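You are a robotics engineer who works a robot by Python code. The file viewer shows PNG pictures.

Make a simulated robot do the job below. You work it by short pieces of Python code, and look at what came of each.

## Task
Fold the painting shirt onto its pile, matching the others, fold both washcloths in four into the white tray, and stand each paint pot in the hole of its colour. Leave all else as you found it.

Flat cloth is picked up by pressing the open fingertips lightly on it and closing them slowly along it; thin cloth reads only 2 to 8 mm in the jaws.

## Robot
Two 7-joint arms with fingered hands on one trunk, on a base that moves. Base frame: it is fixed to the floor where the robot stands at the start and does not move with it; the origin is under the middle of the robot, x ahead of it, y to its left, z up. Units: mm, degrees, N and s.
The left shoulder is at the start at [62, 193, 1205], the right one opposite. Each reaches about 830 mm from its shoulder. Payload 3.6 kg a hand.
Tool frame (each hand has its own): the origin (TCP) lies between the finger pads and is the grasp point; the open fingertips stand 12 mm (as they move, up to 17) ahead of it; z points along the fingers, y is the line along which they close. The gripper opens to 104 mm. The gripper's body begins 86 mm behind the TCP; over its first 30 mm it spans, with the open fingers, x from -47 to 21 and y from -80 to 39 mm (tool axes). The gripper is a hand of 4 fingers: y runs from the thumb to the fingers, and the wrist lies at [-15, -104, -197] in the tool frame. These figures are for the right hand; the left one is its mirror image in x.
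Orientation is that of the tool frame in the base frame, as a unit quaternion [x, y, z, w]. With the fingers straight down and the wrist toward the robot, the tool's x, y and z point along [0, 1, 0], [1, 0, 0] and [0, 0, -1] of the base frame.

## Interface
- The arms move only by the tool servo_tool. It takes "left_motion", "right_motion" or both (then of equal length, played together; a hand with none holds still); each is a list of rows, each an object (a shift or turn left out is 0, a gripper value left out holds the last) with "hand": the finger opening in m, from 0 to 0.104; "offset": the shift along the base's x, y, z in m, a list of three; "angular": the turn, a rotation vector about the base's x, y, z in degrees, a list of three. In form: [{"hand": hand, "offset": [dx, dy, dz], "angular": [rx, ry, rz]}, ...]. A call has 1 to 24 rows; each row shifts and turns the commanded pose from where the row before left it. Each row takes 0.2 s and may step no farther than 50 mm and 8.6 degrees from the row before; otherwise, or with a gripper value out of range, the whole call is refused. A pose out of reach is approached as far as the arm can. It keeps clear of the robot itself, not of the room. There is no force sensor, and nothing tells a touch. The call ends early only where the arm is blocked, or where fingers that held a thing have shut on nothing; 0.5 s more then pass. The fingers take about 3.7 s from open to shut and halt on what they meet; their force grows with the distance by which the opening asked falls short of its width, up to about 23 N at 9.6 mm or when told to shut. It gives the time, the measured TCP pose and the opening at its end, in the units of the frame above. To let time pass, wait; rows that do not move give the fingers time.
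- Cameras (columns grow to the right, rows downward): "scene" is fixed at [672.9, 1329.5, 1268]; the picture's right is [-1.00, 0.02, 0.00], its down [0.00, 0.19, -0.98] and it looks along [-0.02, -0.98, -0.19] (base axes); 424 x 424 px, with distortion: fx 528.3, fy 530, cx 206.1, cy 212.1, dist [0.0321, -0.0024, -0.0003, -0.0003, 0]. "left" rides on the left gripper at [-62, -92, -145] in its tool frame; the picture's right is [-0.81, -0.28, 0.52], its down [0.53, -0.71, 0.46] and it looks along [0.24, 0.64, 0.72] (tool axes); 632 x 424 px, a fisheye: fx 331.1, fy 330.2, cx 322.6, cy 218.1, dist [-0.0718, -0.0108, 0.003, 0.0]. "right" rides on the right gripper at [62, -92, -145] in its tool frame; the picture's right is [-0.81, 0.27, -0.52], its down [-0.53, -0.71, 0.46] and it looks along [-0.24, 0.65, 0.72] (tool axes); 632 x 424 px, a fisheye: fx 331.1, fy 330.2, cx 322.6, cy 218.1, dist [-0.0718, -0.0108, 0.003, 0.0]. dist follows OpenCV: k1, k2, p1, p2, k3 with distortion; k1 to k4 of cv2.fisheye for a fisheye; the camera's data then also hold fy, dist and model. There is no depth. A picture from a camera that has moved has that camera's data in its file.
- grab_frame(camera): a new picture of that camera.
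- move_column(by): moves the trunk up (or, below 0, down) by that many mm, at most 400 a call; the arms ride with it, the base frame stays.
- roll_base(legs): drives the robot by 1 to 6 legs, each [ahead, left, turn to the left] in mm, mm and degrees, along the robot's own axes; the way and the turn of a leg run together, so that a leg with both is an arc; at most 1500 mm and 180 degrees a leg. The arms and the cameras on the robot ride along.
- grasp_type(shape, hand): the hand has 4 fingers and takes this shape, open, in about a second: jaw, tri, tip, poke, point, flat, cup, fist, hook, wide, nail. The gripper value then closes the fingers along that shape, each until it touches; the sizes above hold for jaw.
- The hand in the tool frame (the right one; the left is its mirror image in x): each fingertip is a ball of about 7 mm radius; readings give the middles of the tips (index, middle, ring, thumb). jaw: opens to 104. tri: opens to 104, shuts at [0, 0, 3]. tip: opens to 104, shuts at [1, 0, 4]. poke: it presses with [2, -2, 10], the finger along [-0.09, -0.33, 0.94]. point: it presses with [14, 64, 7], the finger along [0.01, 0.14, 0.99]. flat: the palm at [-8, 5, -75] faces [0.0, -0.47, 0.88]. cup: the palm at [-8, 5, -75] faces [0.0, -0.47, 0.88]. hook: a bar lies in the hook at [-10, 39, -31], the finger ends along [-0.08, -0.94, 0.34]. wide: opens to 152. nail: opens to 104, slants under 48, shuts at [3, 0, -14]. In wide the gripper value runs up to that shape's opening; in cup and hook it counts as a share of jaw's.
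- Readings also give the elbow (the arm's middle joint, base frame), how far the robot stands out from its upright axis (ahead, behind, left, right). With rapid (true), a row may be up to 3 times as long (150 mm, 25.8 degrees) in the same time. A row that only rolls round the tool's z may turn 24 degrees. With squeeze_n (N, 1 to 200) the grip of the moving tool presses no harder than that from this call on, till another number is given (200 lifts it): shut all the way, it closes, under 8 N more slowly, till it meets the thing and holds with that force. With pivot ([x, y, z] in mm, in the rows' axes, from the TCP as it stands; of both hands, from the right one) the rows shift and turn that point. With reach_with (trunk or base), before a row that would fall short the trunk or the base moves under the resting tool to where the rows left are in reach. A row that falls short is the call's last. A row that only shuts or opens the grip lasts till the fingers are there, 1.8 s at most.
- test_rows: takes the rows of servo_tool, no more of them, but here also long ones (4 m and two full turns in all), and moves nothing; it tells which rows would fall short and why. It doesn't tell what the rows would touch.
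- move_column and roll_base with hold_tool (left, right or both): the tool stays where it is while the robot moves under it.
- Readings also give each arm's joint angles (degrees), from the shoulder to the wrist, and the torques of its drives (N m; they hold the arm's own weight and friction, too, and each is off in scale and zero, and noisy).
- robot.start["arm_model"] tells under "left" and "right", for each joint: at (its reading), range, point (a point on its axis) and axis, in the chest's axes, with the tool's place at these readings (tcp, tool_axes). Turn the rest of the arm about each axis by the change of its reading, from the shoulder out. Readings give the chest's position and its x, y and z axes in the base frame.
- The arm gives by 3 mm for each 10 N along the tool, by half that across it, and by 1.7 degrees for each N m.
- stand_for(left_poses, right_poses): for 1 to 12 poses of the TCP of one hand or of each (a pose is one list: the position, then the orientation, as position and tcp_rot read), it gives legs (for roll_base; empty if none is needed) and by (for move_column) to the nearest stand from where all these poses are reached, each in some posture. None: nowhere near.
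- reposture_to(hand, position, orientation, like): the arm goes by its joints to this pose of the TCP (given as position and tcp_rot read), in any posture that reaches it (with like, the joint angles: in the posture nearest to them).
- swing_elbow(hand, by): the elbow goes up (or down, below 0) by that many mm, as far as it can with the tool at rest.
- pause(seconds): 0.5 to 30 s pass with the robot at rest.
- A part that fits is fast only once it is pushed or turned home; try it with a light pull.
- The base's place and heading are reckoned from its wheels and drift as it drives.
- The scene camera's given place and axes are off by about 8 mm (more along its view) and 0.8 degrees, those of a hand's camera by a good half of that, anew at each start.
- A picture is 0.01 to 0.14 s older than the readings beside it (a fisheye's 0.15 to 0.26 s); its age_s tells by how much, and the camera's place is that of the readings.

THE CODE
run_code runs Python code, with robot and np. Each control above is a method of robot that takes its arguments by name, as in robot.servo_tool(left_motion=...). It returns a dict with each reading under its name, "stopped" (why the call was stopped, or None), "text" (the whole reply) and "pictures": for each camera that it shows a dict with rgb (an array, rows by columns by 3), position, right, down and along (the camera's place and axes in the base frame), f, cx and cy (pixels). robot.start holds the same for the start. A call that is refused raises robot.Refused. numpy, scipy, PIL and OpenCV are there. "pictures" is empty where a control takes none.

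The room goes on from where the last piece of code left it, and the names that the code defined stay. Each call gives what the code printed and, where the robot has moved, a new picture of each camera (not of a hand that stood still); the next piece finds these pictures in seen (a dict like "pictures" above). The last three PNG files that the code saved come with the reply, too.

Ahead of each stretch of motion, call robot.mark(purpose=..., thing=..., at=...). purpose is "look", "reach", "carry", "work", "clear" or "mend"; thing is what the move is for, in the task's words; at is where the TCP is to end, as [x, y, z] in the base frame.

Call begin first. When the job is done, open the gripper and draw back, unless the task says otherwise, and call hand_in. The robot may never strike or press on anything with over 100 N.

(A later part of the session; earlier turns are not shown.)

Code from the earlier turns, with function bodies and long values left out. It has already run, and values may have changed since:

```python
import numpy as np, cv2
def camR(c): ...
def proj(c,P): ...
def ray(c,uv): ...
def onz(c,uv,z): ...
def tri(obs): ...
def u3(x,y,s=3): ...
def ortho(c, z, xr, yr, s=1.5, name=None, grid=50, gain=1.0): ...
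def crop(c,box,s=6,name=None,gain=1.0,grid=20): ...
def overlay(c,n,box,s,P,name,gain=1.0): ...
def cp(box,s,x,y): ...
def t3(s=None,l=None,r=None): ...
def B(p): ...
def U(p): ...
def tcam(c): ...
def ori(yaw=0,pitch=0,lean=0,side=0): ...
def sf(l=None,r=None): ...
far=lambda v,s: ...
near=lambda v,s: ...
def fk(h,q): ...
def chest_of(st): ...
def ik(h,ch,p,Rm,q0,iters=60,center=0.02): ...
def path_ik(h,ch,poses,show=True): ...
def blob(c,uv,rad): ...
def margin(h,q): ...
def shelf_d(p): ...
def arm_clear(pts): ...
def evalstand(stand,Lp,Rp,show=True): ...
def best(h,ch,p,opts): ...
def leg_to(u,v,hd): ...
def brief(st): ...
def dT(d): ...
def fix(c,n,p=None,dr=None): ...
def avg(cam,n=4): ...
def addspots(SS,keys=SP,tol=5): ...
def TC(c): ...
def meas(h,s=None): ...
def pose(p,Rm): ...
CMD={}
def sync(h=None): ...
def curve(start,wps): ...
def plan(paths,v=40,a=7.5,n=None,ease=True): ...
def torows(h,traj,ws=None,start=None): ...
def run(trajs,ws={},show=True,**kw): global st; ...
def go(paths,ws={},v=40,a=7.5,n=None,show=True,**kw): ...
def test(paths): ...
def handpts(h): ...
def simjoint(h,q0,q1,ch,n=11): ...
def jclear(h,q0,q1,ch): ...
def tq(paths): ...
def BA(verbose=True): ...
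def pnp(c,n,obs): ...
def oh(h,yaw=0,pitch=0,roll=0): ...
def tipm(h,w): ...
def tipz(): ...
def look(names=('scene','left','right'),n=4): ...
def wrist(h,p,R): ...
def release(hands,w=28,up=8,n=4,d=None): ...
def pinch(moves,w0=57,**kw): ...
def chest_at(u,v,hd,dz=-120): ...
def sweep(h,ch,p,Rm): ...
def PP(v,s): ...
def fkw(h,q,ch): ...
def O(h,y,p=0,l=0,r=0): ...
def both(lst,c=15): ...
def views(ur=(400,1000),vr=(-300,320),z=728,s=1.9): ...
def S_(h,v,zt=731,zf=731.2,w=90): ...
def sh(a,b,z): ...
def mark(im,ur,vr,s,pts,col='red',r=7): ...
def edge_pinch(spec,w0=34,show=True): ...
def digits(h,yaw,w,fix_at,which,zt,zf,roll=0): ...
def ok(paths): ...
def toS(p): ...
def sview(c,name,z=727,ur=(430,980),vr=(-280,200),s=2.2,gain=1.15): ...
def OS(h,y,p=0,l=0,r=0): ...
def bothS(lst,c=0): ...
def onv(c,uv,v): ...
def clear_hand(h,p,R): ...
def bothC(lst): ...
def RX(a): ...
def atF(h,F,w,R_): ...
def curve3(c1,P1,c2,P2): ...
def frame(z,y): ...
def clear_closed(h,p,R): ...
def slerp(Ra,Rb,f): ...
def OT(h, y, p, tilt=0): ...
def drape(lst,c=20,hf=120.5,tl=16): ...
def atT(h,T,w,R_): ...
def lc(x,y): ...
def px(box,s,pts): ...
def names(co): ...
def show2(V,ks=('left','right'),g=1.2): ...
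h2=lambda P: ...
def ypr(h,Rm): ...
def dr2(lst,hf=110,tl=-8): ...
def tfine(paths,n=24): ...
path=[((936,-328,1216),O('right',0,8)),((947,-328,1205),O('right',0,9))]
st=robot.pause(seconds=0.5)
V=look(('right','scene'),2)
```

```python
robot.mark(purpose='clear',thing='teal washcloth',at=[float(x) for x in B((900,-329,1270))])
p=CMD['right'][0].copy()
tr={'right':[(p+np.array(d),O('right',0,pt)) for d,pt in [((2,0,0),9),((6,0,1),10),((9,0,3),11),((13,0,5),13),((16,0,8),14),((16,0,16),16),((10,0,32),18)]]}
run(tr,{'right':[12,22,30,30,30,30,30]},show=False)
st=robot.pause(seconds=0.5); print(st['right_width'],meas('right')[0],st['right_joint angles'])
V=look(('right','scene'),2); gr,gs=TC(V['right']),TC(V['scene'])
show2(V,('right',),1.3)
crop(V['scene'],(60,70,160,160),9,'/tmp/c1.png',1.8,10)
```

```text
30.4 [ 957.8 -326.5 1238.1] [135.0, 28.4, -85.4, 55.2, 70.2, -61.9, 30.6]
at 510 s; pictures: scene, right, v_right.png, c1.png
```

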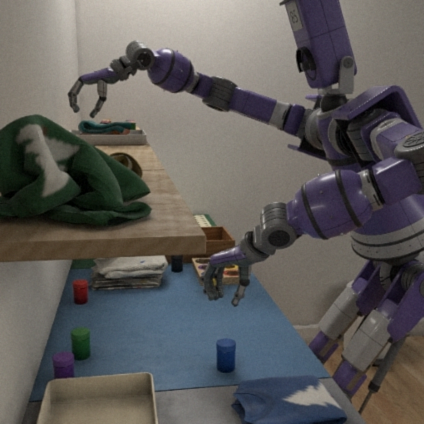

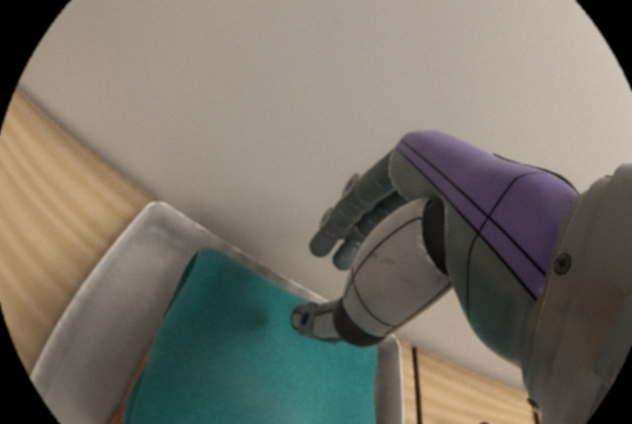

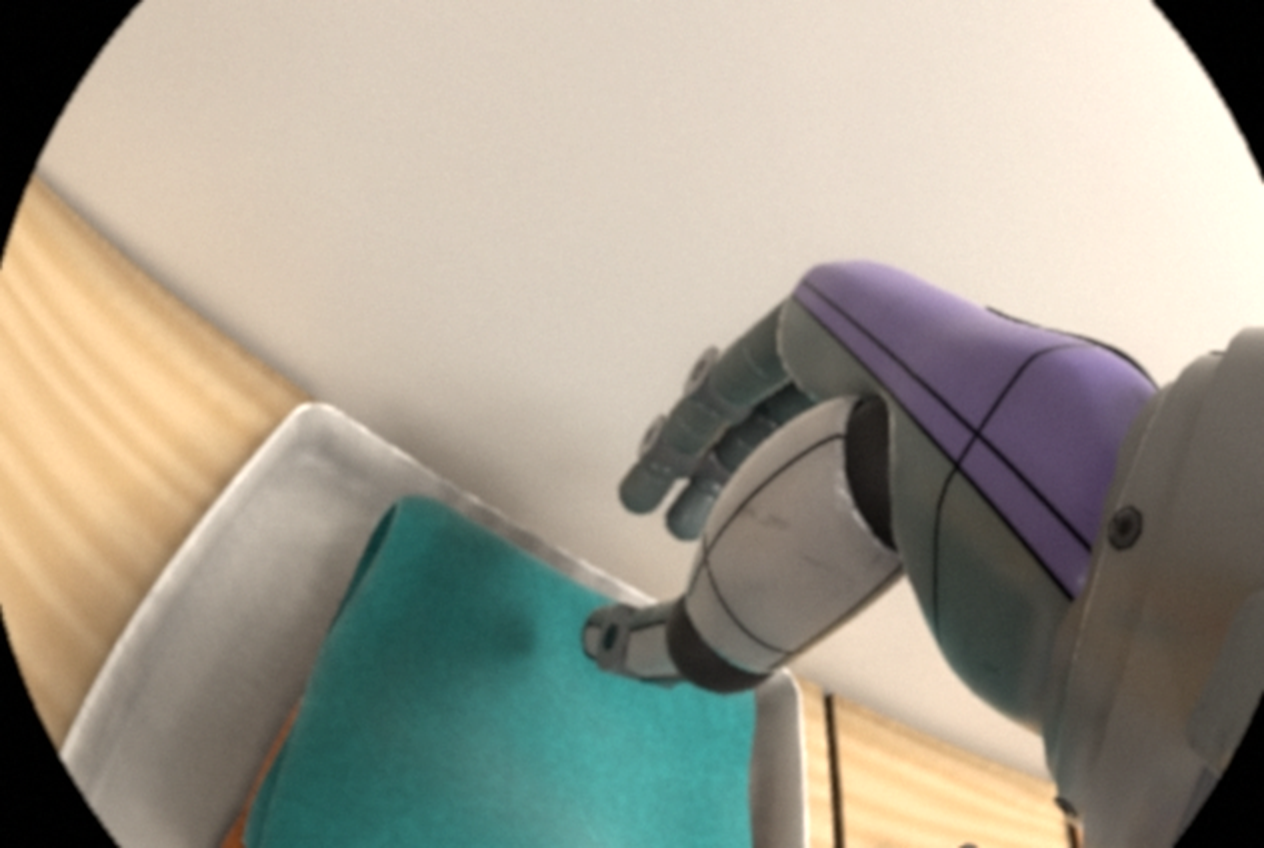

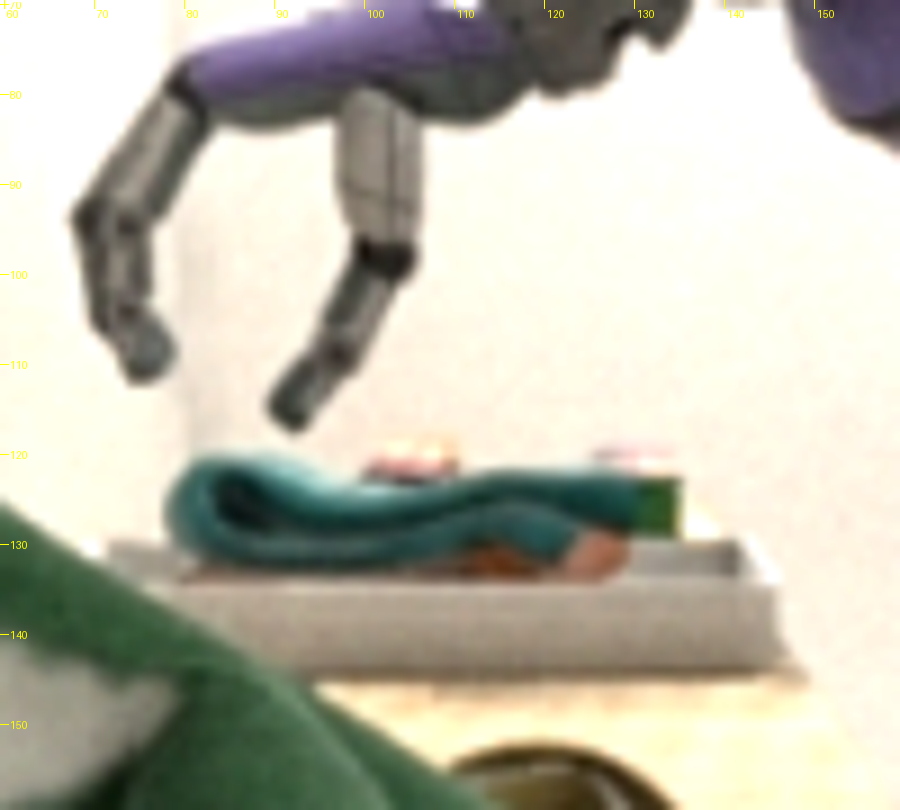

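```python
gs=TC(avg('scene',8)); V['scene']=avg('scene',8)
for v_ in (-262,-400):
    print(v_,[np.round(onv(gs,q,v_)).tolist() for q in [(130,125),(122.5,129),(78,126),(84,120.3),(98,123.5),(129.5,131)]])
crop(V['scene'],(70,110,150,150),13,'/tmp/c1.png',1.9,10)
ortho(gr,1200,(780,1040),(-480,-180),3,'/tmp/o1.png',20,1.3)
```

```text
-262 [[831.0, -262.0, 1202.0], [852.0, -262.0, 1191.0], [970.0, -262.0, 1200.0], [954.0, -262.0, 1215.0], [917.0, -262.0, 1206.0], [833.0, -262.0, 1186.0]]
-400 [[829.0, -400.0, 1196.0], [852.0, -400.0, 1184.0], [981.0, -400.0, 1193.0], [963.0, -400.0, 1210.0], [923.0, -400.0, 1200.0], [831.0, -400.0, 1178.0]]
at 510 s; pictures: c1.png, o1.png
```

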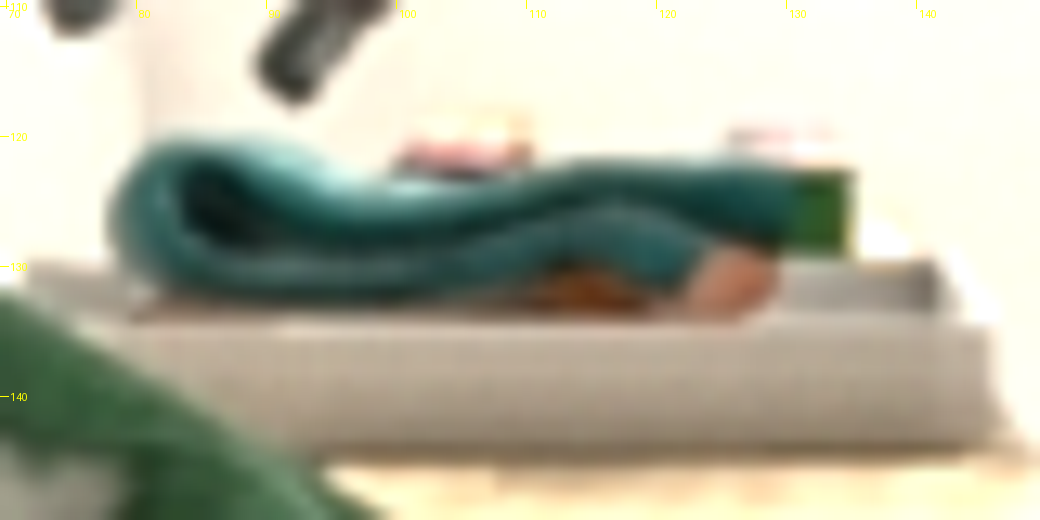

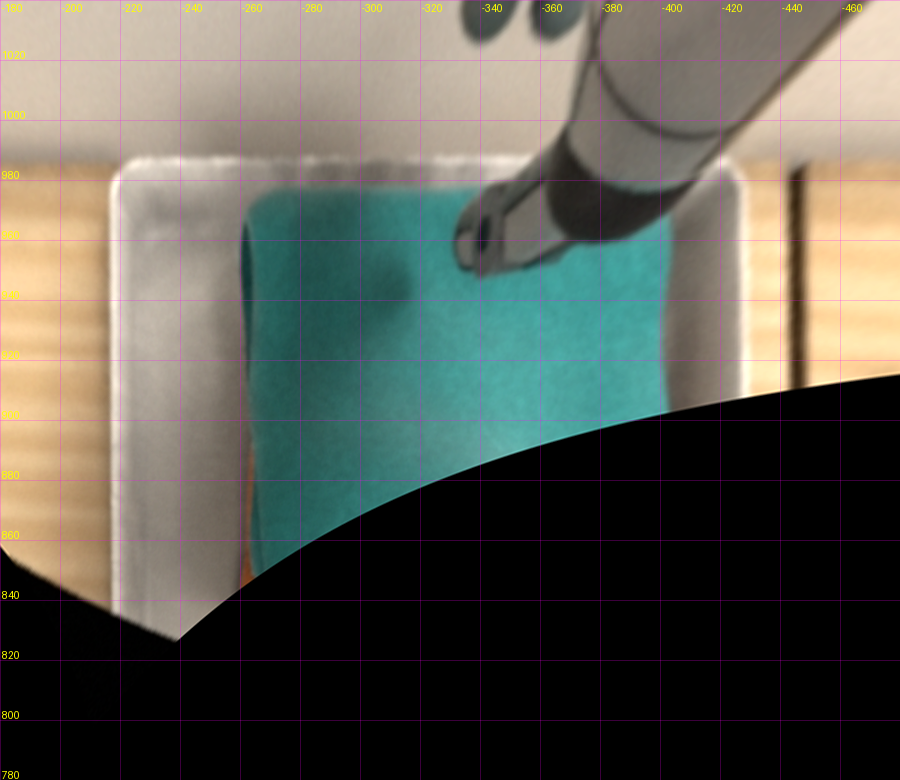

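```python
Rp_=O('right',0,13)
robot.mark(purpose='work',thing='teal washcloth',at=[float(x) for x in B((962,-329,1212))])
path=[((948,-329,1226),O('right',0,14)),((945,-329,1213),Rp_)]
ok({'right':path+[((962,-329,1211),Rp_)]})
go({'right':path},{'right':8},v=8,n=5,show=False)
go({'right':[((962,-329,1210.5),Rp_)]},v=5,n=4,show=False)
robot.mark(purpose='clear',thing='teal washcloth',at=[float(x) for x in B((770,-300,1275))])
path=[((958,-329,1235),O('right',0,16)),((880,-320,1265),O('right',2,18)),((775,-305,1270),O('right',6,20))]
ok({'right':path}); go({'right':path},{'right':50},v=30,show=False)
st=robot.pause(seconds=0.5)
V=look(('right','scene'),6); gr,gs=TC(V['right']),TC(V['scene']); VK=V
show2(V,('right',),1.2)
crop(V['scene'],(70,110,150,150),13,'/tmp/c1.png',1.9,10)
ortho(gr,1195,(760,1040),(-480,-180),3,'/tmp/o1.png',20,1.3)
```

```text
at 516 s; pictures: scene, right, v_right.png, c1.png, o1.png
```

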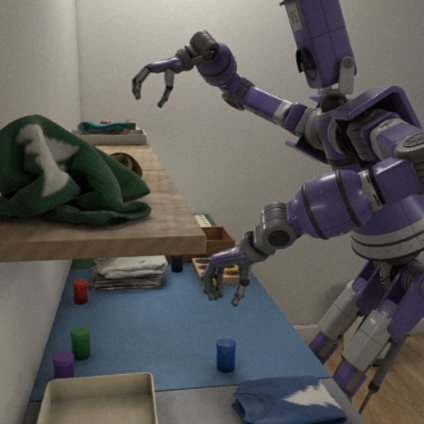

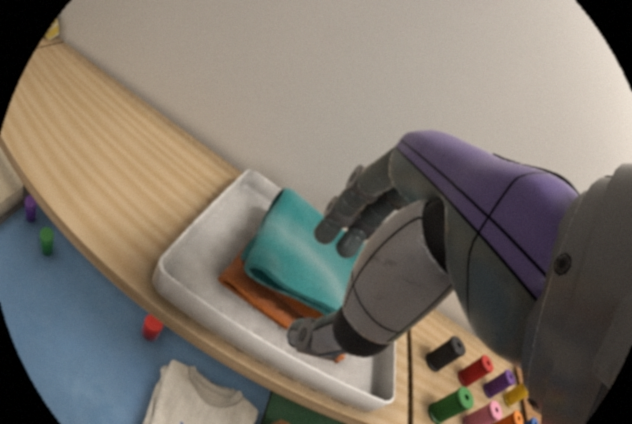

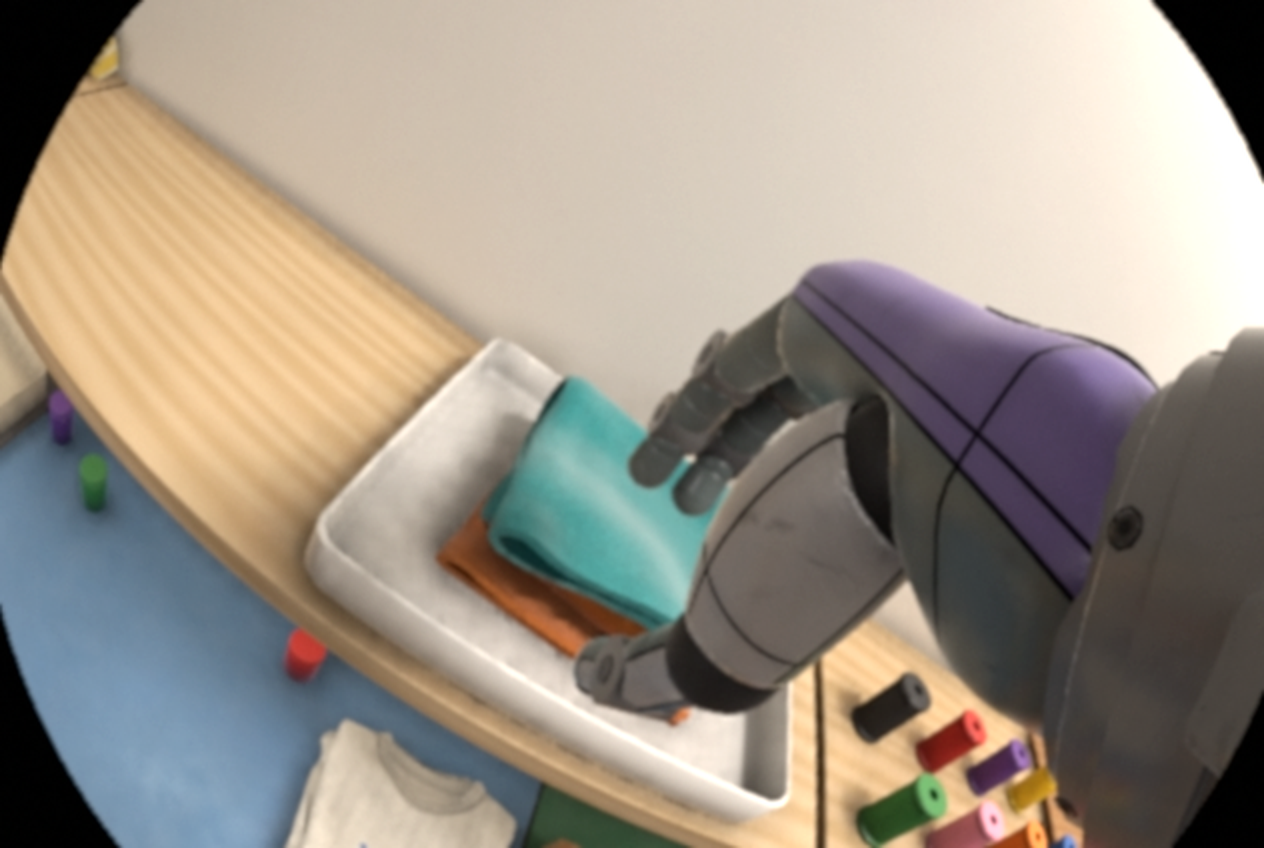

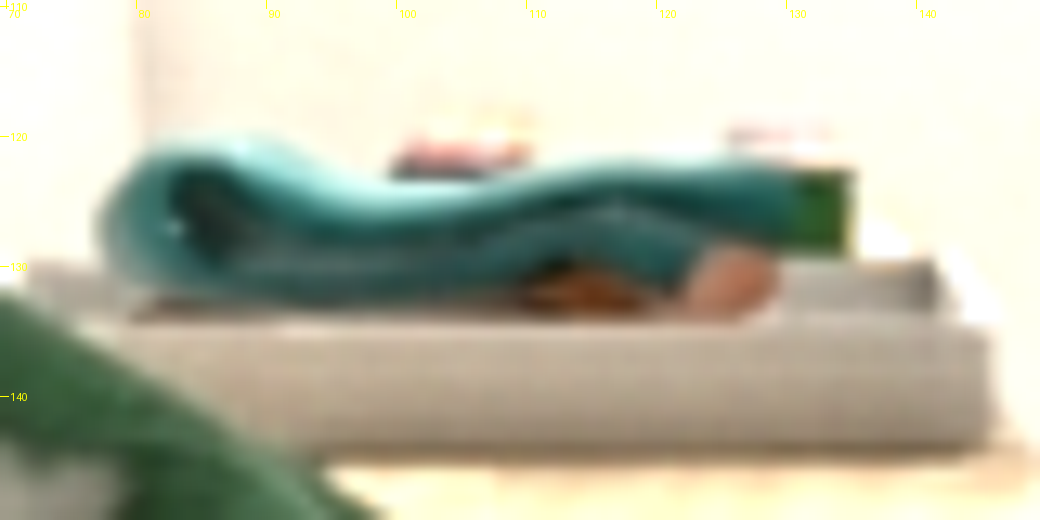

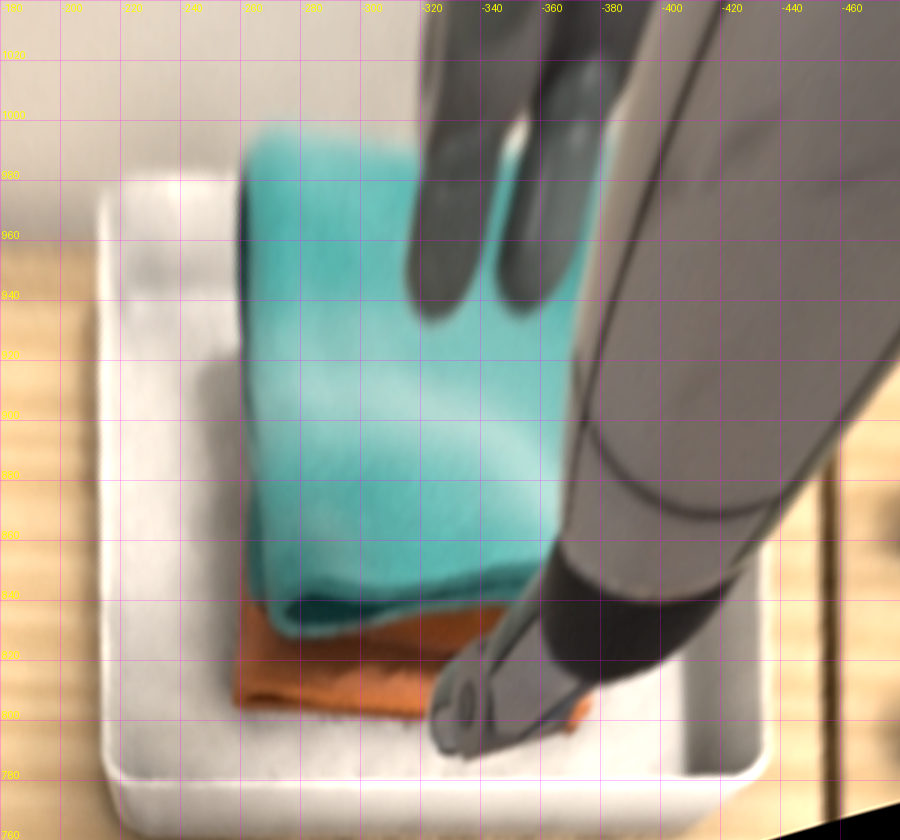

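```python
crop(VK['right'],(205,180,365,370),6,'/tmp/c2.png',1.5,20)
```

```text
at 516 s; pictures: c2.png
```

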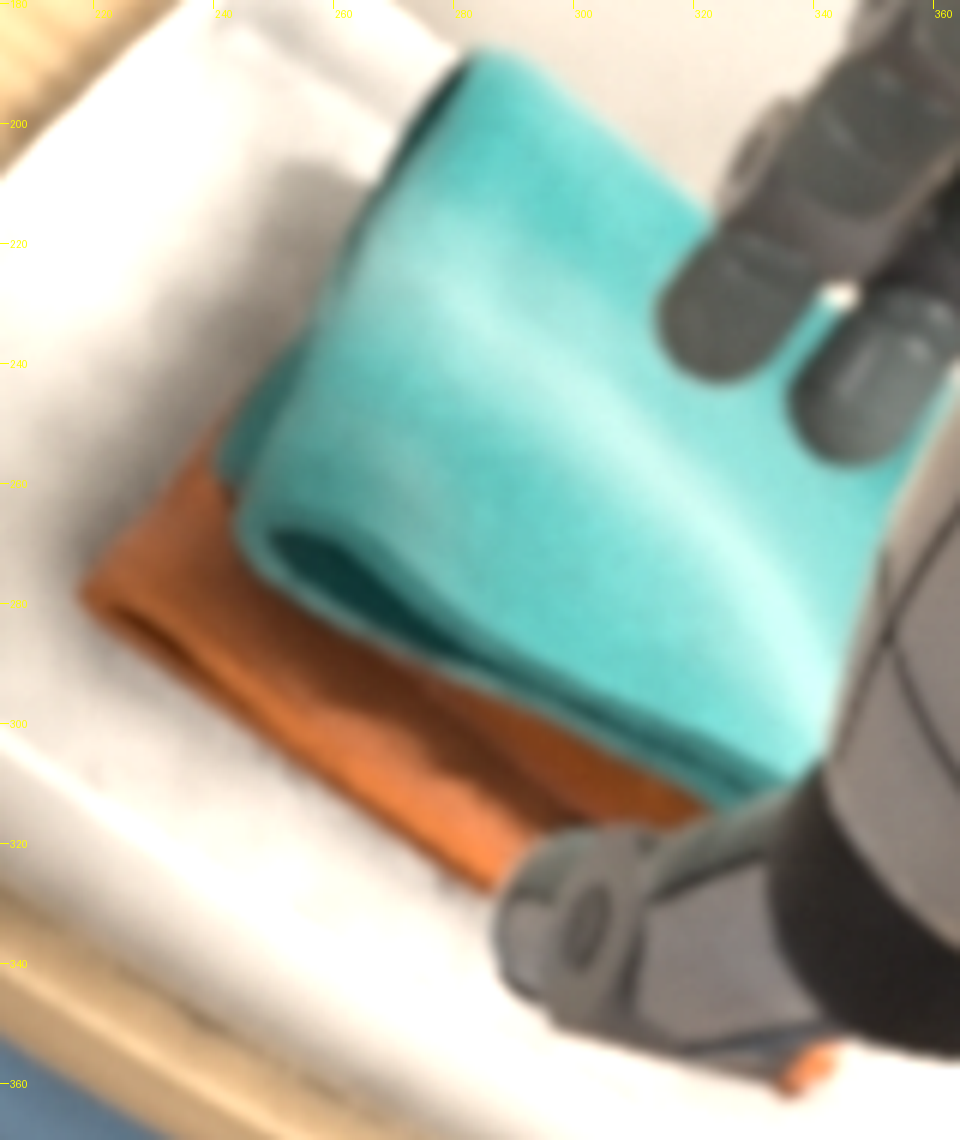

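```python
robot.mark(purpose='look',thing='orange washcloth',at=[float(x) for x in B((740,-420,1240))])
path=[((740,-420,1240),O('right',-4,26))]
ok({'right':path}); go({'right':path},{'right':30},v=30,show=False)
st=robot.pause(seconds=0.5)
V=look(('right',),10); VL=V
show2(V,('right',),1.2)
c=TC(V['right']); q=np.ravel(proj(c,np.array([[860,-330,1180.]]))); print(q)
crop(V['right'],(int(q[0])-85,int(q[1])-75,int(q[0])+85,int(q[1])+75),7,'/tmp/c2.png',1.7,20)
```

```text
[195.1 192.2]
at 518 s; pictures: scene, right, v_right.png, c2.png
```

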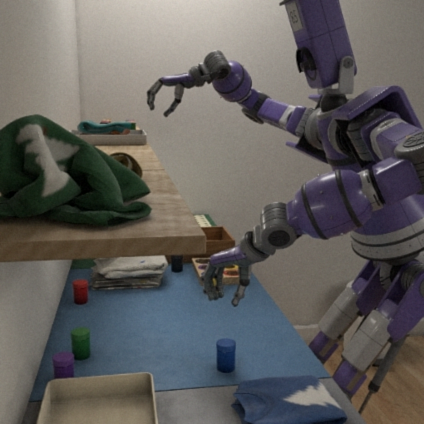

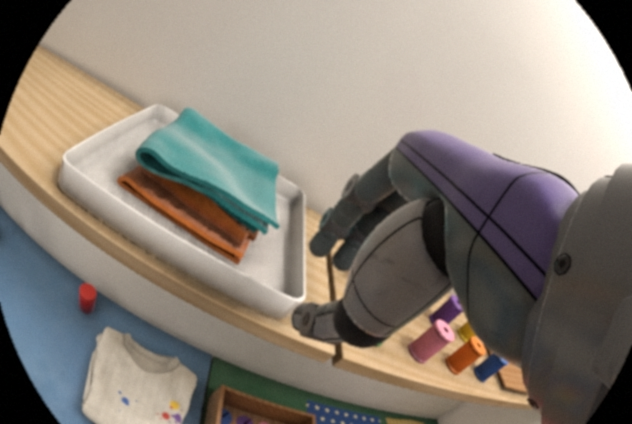

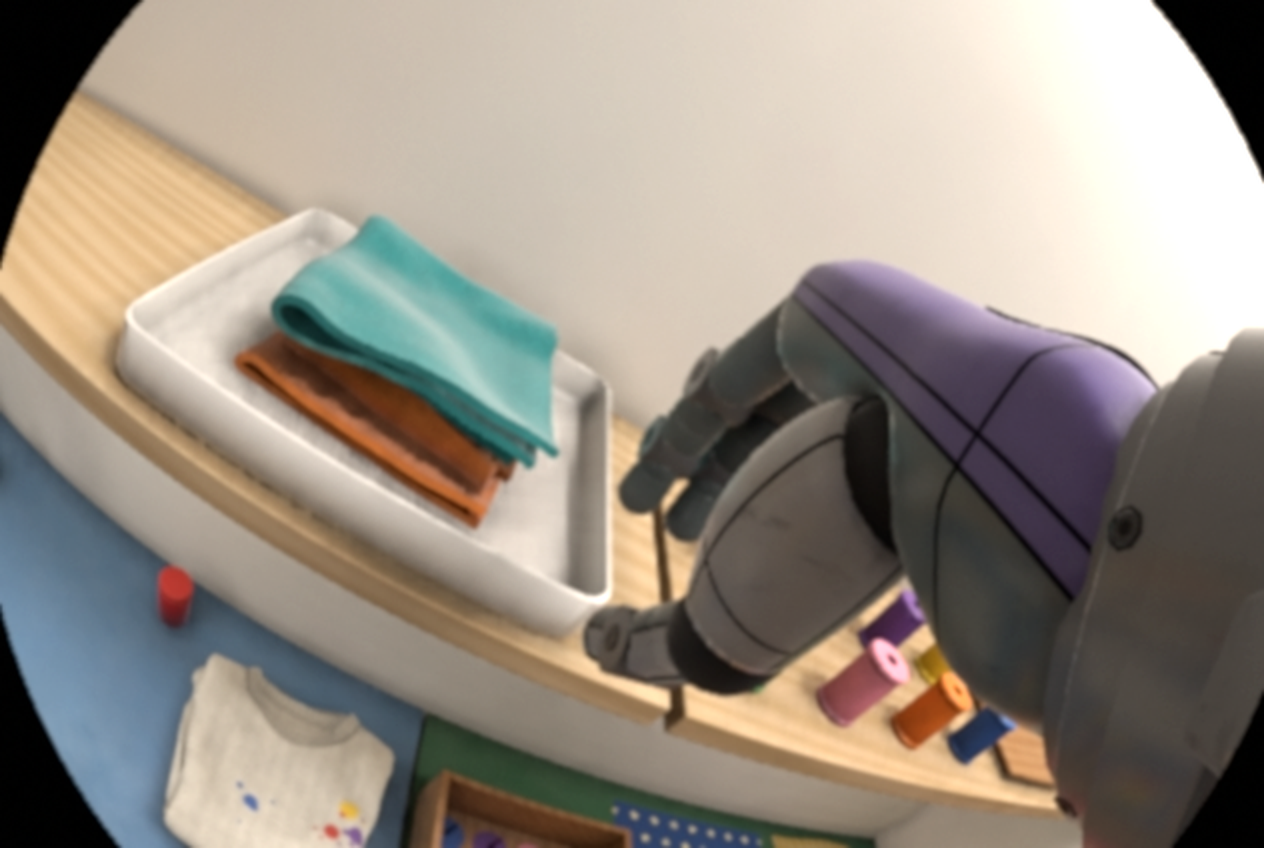

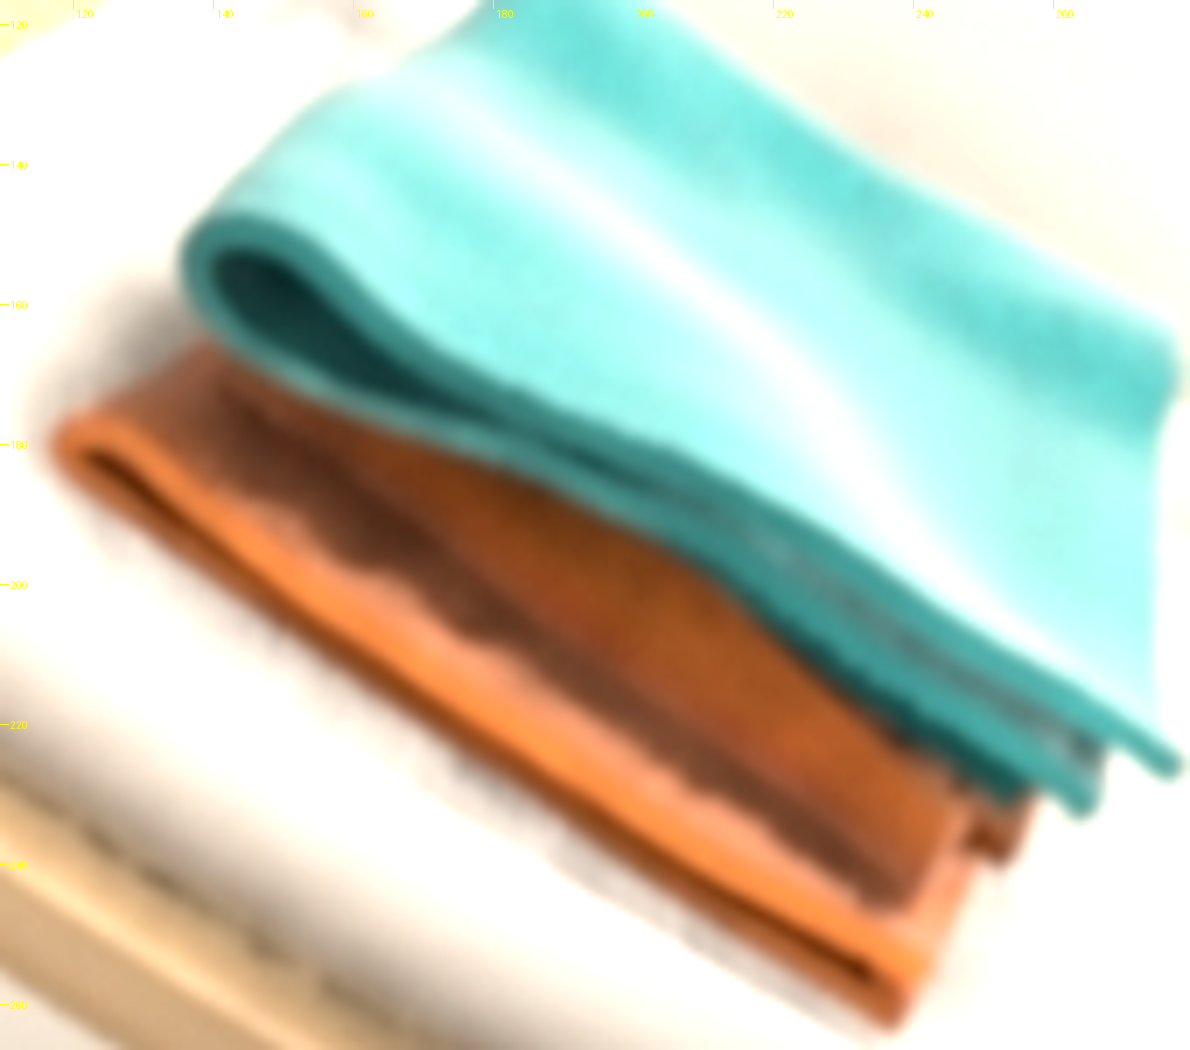

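```python
cl=TC(VL['right']); ck=TC(VK['right']); gs=TC(VK['scene'])
bL=(110,117); bK=(205,180)
pl_=lambda P:px(bL,7,P); pk_=lambda P:px(bK,6,P)
print('orange bottom-left corner',tri([(cl,pl_([(52,440)])[0]),(ck,pk_([(80,595)])[0])]))
print('orange bottom-right corner',tri([(cl,pl_([(893,1028)])[0]),(ck,pk_([(790,1092)])[0])]))
print('teal top loop',tri([(cl,pl_([(182,262)])[0]),(ck,pk_([(235,520)])[0])]))
print('band lower edge @1162',np.round([onz(cl,p,1162) for p in pl_([(225,400),(330,450),(450,570),(600,680),(750,790),(880,905)])]).tolist())
print('band lower edge K @1162',np.round([onz(ck,p,1162) for p in pk_([(420,685),(500,750),(590,820)])]).tolist())
for z in (1165,1172,1180,1188): print(z,'l4 corner',np.round(onz(cl,pl_([(1000,862)])[0],z)),'teal corners',[np.round(onz(cl,p,z)).tolist() for p in pl_([(1010,803),(1082,815),(1172,775)])])
print('teal bottom-left end', [np.round(onz(ck,pk_([(218,478)])[0],z)).tolist() for z in (1175,1182,1190)])
ortho(cl,1163,(790,960),(-440,-230),4.5,'/tmp/o1.png',10,1.7)
crop(VL['right'],(205,195,295,275),12,'/tmp/c2.png',1.5,10)
crop(VL['right'],(110,130,200,210),12,'/tmp/c3.png',1.9,10)
```

```text
orange bottom-left corner (array([ 837. , -258.1, 1161.4]), [0.09634412374787821, 0.0977059093299561])
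orange bottom-right corner (array([ 830.8, -394.4, 1156. ]), [0.35859212417513436, 0.33419052215188316])
teal top loop (array([ 830.5, -269.7, 1198.1]), [0.02319818373258489, 0.03080696448407061])
band lower edge @1162 [[867.0, -272.0, 1162.0], [871.0, -289.0, 1162.0], [861.0, -314.0, 1162.0], [857.0, -340.0, 1162.0], [853.0, -365.0, 1162.0], [844.0, -386.0, 1162.0]]
band lower edge K @1162 [[862.0, -311.0, 1162.0], [859.0, -327.0, 1162.0], [857.0, -345.0, 1162.0]]
1165 l4 corner [ 863. -400. 1165.] teal corners [[878.0, -399.0, 1165.0], [885.0, -410.0, 1165.0], [909.0, -423.0, 1165.0]]
1172 l4 corner [ 852. -398. 1172.] teal corners [[866.0, -397.0, 1172.0], [873.0, -408.0, 1172.0], [897.0, -420.0, 1172.0]]
1180 l4 corner [ 840. -395. 1180.] teal corners [[853.0, -395.0, 1180.0], [860.0, -405.0, 1180.0], [882.0, -417.0, 1180.0]]
1188 l4 corner [ 827. -393. 1188.] teal corners [[840.0, -392.0, 1188.0], [846.0, -402.0, 1188.0], [867.0, -413.0, 1188.0]]
teal bottom-left end [[861.0, -266.0, 1175.0], [854.0, -265.0, 1182.0], [845.0, -265.0, 1190.0]]
at 518 s; pictures: o1.png, c2.png, c3.png
```

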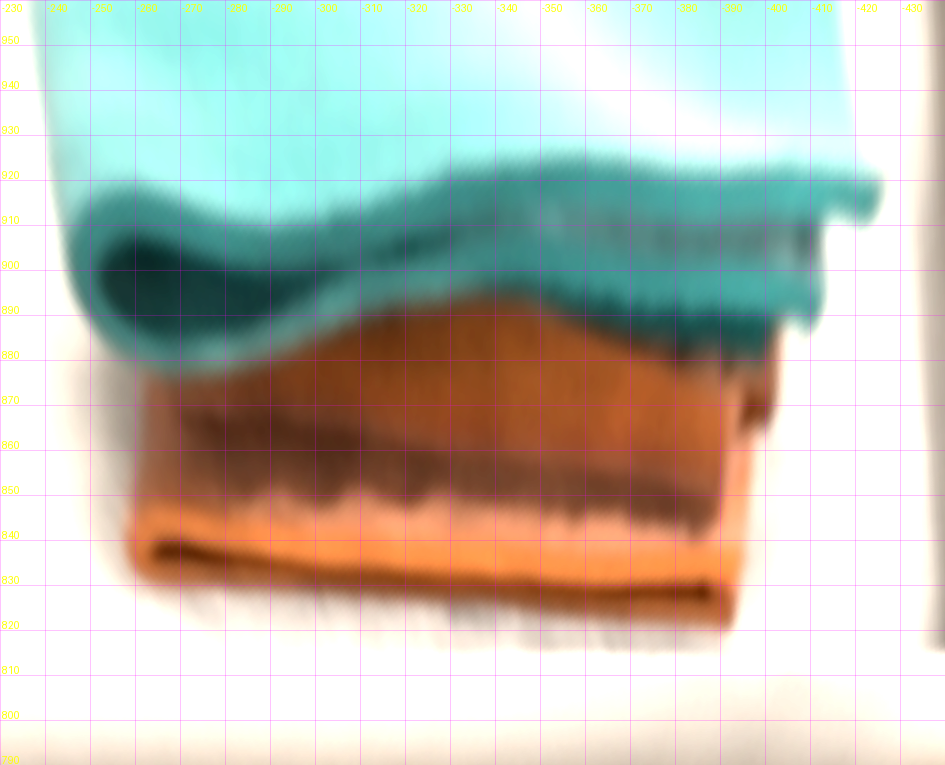

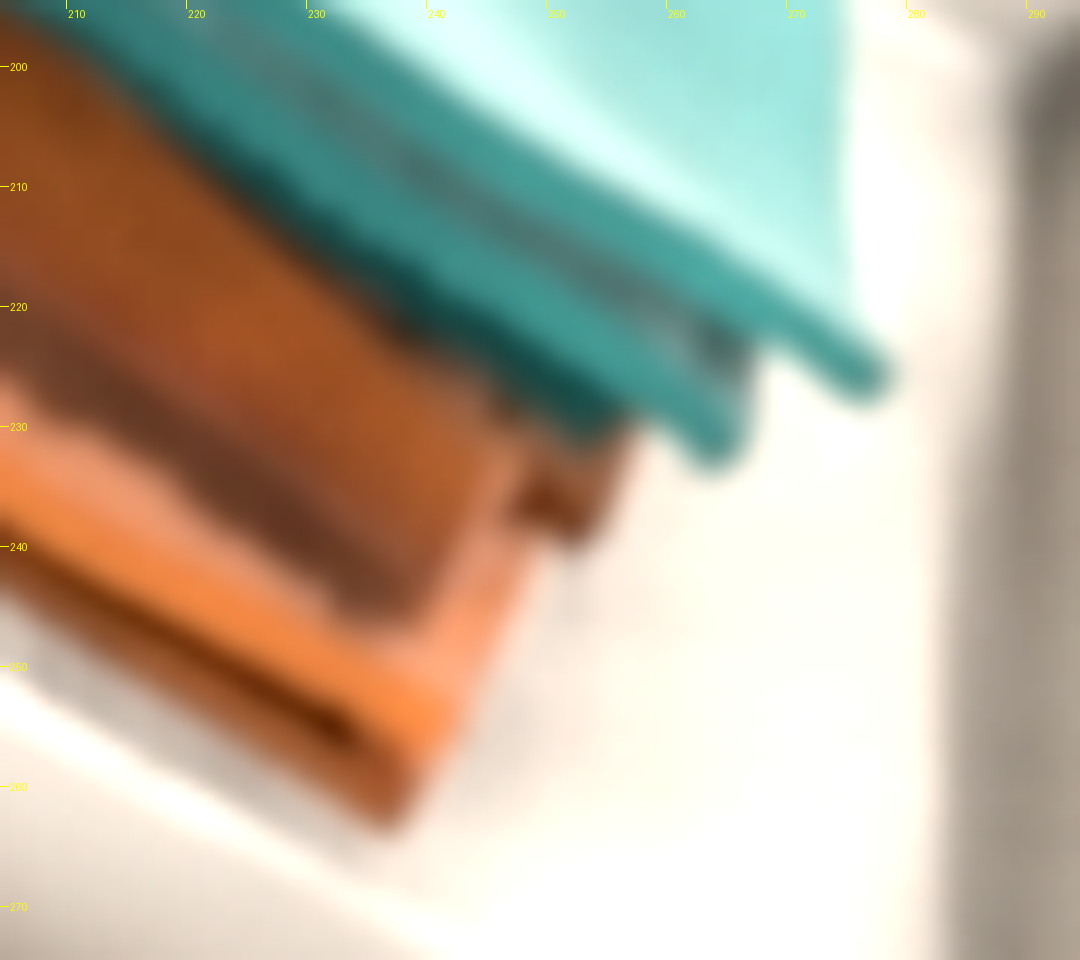

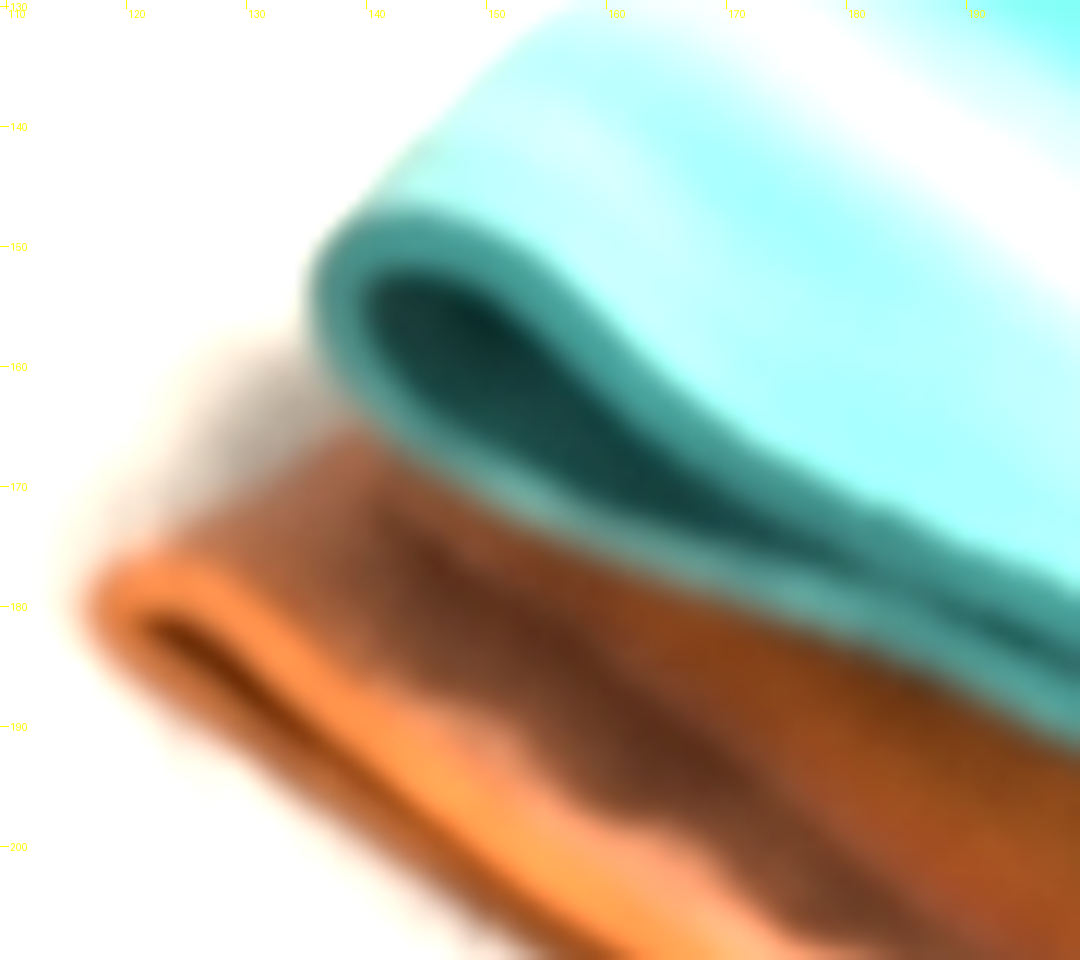

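```python
Rm_=O('right',-52,38)
fin=atT('right',(884,-270,1196),15,Rm_); prep=atT('right',(858,-232,1212),34,Rm_)
path=[((752,-340,1262),O('right',-22,30)),((800,-255,1255),O('right',-42,35)),prep]
print(tq({'right':path+[fin,(fin[0]+[0,-8,55],Rm_)]})); evalstand((213,-128,0,-10),[],[prep,fin])
ok({'right':path})
robot.mark(purpose='mend',thing='orange washcloth',at=[float(x) for x in B(fin[0])])
go({'right':path},{'right':34},v=30,show=True)
st=robot.pause(seconds=0.5)
V=look(('right','scene'),6); VM=V
show2(V,('right',),1.2)
c=TC(V['right']); q=np.ravel(proj(c,np.array([[885,-265,1185.]]))); print(q)
crop(V['right'],(int(q[0])-110,int(q[1])-100,int(q[0])+110,int(q[1])+100),5,'/tmp/c2.png',1.5,20)
```

```text
['every row is in reach']
   right [ 868.7 -245.8 1229.4] m 17 [ 153.    0. -128.   71.   67.  -97.  107.] elb [ 535. -300. 1372.] ez 1293..1399 shelf 178
   right [ 890.1 -277.9 1207.6] m 19 [ 149.    5. -126.   70.   60.  -96.  107.] elb [ 549. -325. 1350.] ez 1103..1382 shelf 151
right err [0.2 1.6 1.7] 0.6 deg
t 520.1 stopped None base [ 213. -129.] -0.1 chest [ 259. -129. 1202.]
left tcp [640.3 170.2 855.5] w 26.6 q [ 84.  86. -86. 111. 111. -25. -46.] elb [ 323.  373. 1167.] tq [6.75, 6.73, 6.59, 0.93]
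     tips [[-5.6, 20.8, 4.5], [10.2, 21.0, 3.3], [28.3, 21.7, 0.2], [-0.1, -21.4, 2.6]]
right tcp [ 869.2 -244.9 1231.1] w 33.6 q [ 143.    6. -108.   70.   48. -109.  100.] elb [ 560. -327. 1327.] tq [14.81, 0.85, 5.75, -2.86]
     tips [[5.4, 23.9, 4.6], [-11.2, 24.0, 4.4], [-27.1, 25.0, -0.5], [0.1, -24.3, 3.2]]
NOTE ["right joints allow a turn about the tool's z of: [40.0, -150.0]"]
[276.2 313.7]
at 521 s; pictures: scene, right, v_right.png, c2.png
```

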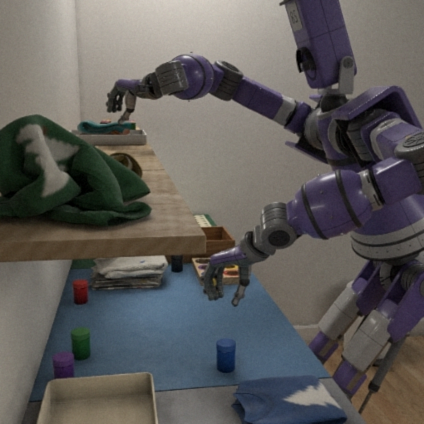

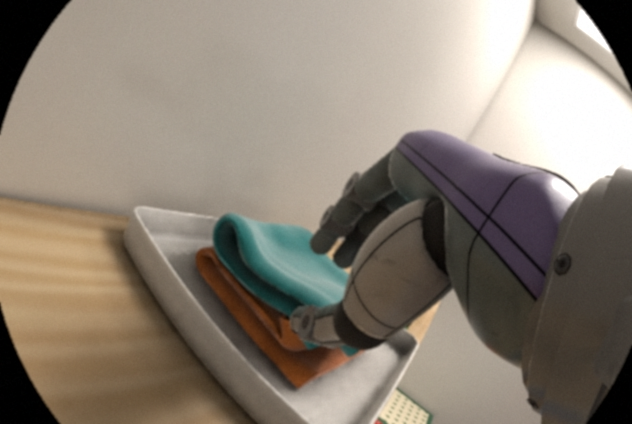

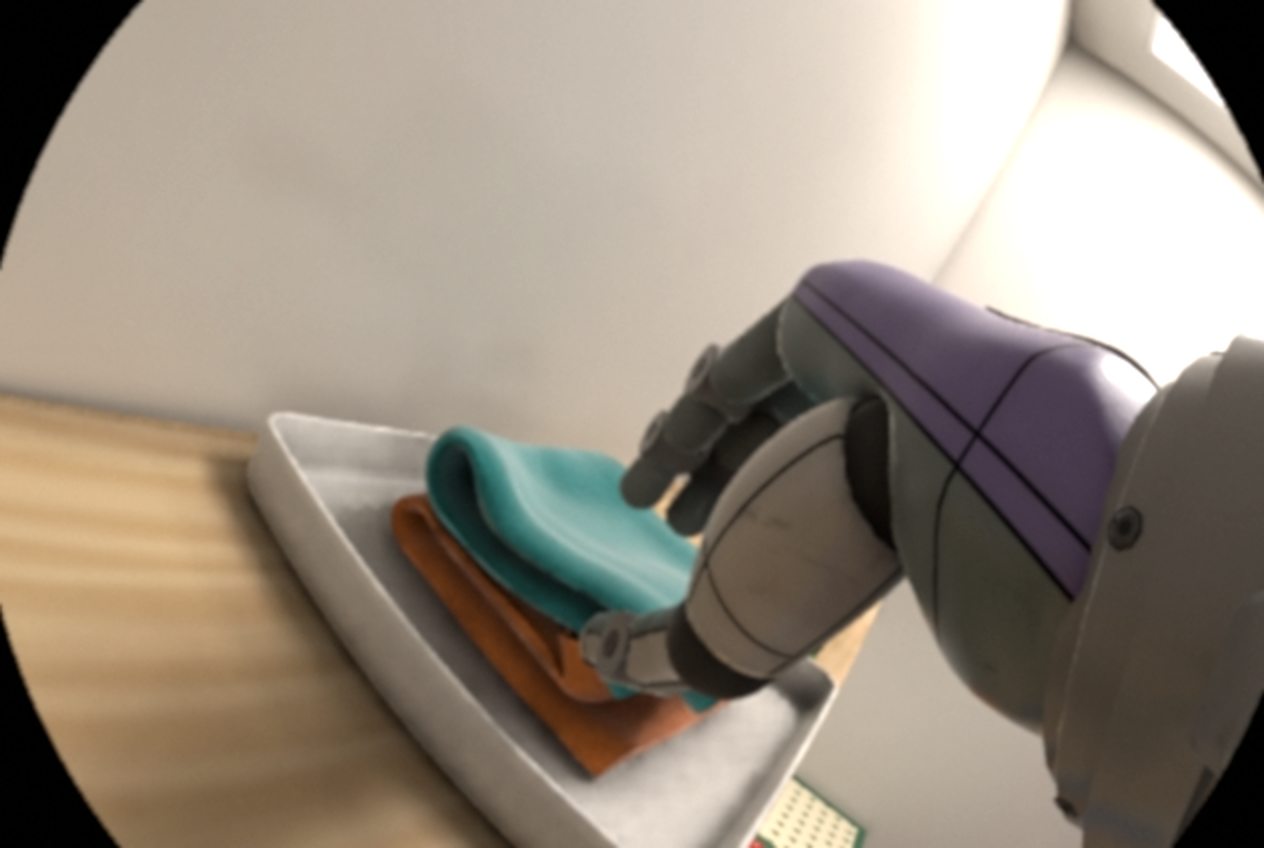

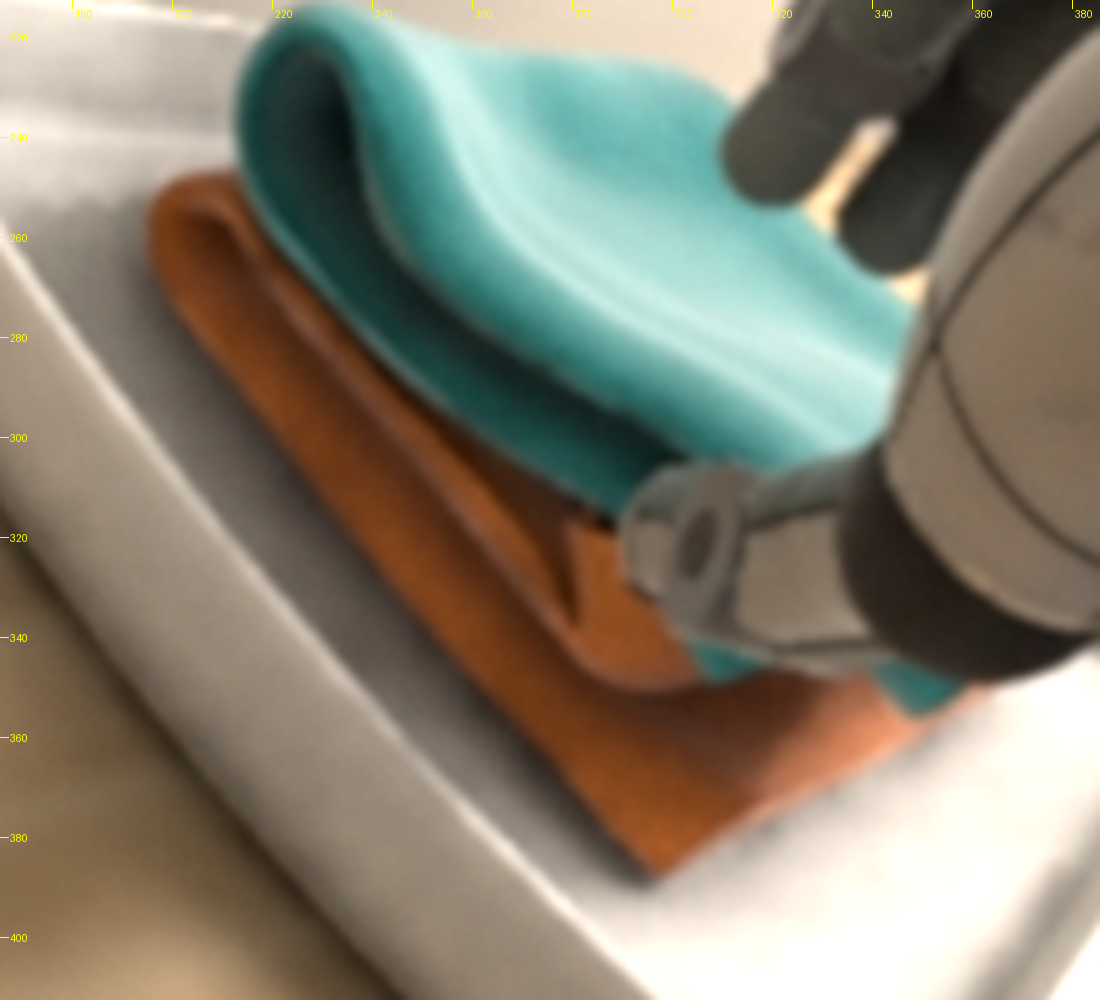

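```python
cm=TC(VM['right']); bM=(166,213); pm_=lambda P:px(bM,5,P)
print('orange bottom corner',tri([(cm,pm_([(657,880)])[0]),(cl,pl_([(52,440)])[0])]))
print('teal bottom end',tri([(cm,pm_([(715,682)])[0]),(ck,pk_([(218,478)])[0])]),' top end',tri([(cm,pm_([(925,714)])[0]),(cl,pl_([(182,262)])[0])]))
for nm,P in [('orange tip',[(566,517)]),('roll',[(577,625),(640,688)]),('flap top',[(560,600),(500,510),(420,410)]),('teal underside',[(620,520),(530,470),(440,410),(350,330)]),('teal top tube low',[(700,460),(600,405),(500,345)]),('teal top',[(850,440),(700,370),(560,300)])]:
    print(nm,[np.round(onv(cm,p,-264)).tolist() for p in pm_(P)])
print(meas('right')[0]+np.array(st['right_fingertips'])@meas('right')[1].T)
```

```text
orange bottom corner (array([ 839.5, -256.9, 1159.1]), [0.6917131268385178, 0.5154650329834608])
teal bottom end (array([ 852.8, -265.4, 1182.8]), [0.058371305495279524, 0.08770976276170454])  top end (array([ 830.2, -269.7, 1198.1]), [0.289910576502816, 0.22693316451780304])
orange tip [[882.0, -264.0, 1186.0]]
roll [[872.0, -264.0, 1175.0], [860.0, -264.0, 1175.0]]
flap top [[876.0, -264.0, 1176.0], [890.0, -264.0, 1179.0], [909.0, -264.0, 1181.0]]
teal underside [[876.0, -264.0, 1191.0], [890.0, -264.0, 1187.0], [906.0, -264.0, 1183.0], [925.0, -264.0, 1181.0]]
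teal top tube low [[873.0, -264.0, 1206.0], [888.0, -264.0, 1201.0], [904.0, -264.0, 1197.0]]
teal top [[859.0, -264.0, 1221.0], [880.0, -264.0, 1215.0], [901.0, -264.0, 1208.0]]
[[ 886.3 -258.2 1242. ]
 [ 873.2 -268.3 1242.1]
 [ 859.2 -276.4 1246.5]
 [ 858.4 -230.6 1213.4]]
at 521 s; pictures: none, as the robot has not moved
```

```python
path=[atT('right',(880,-243,1196),37,Rm_),atT('right',(888,-250,1182),37,Rm_)]
ok({'right':path}); go({'right':path},{'right':37},v=12,show=False)
seq=[((891,-255,1182),32),((894,-261,1183.5),26),((896,-265,1186),20),((898,-268,1189),15),((901,-271,1193),10),((901,-271,1193),10),((901,-271,1193),10)]
run({'right':[atT('right',T_,w_,Rm_) for T_,w_ in seq]},{'right':[32,26,20,15,0,0,0]},show=False)
st=robot.pause(seconds=0.5); print(st['right_width'],st['right_fingertips']); print(meas('right')[0]+np.array(st['right_fingertips'])@meas('right')[1].T)
V=look(('right','scene'),2)
crop(V['right'],(190,190,430,424),4,'/tmp/c2.png',1.5,20)
```

```text
0.0 [[5.9, 4.7, 5.6], [-11.2, 5.6, 4.7], [-27.4, 0.5, 1.2], [0.3, -16.0, 3.9]]
[[ 914.9 -278.1 1203.1]
 [ 901.5 -288.7 1204.2]
 [ 885.  -293.8 1203.7]
 [ 899.9 -267.8 1191.7]]
at 525 s; pictures: scene, right, c2.png
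```

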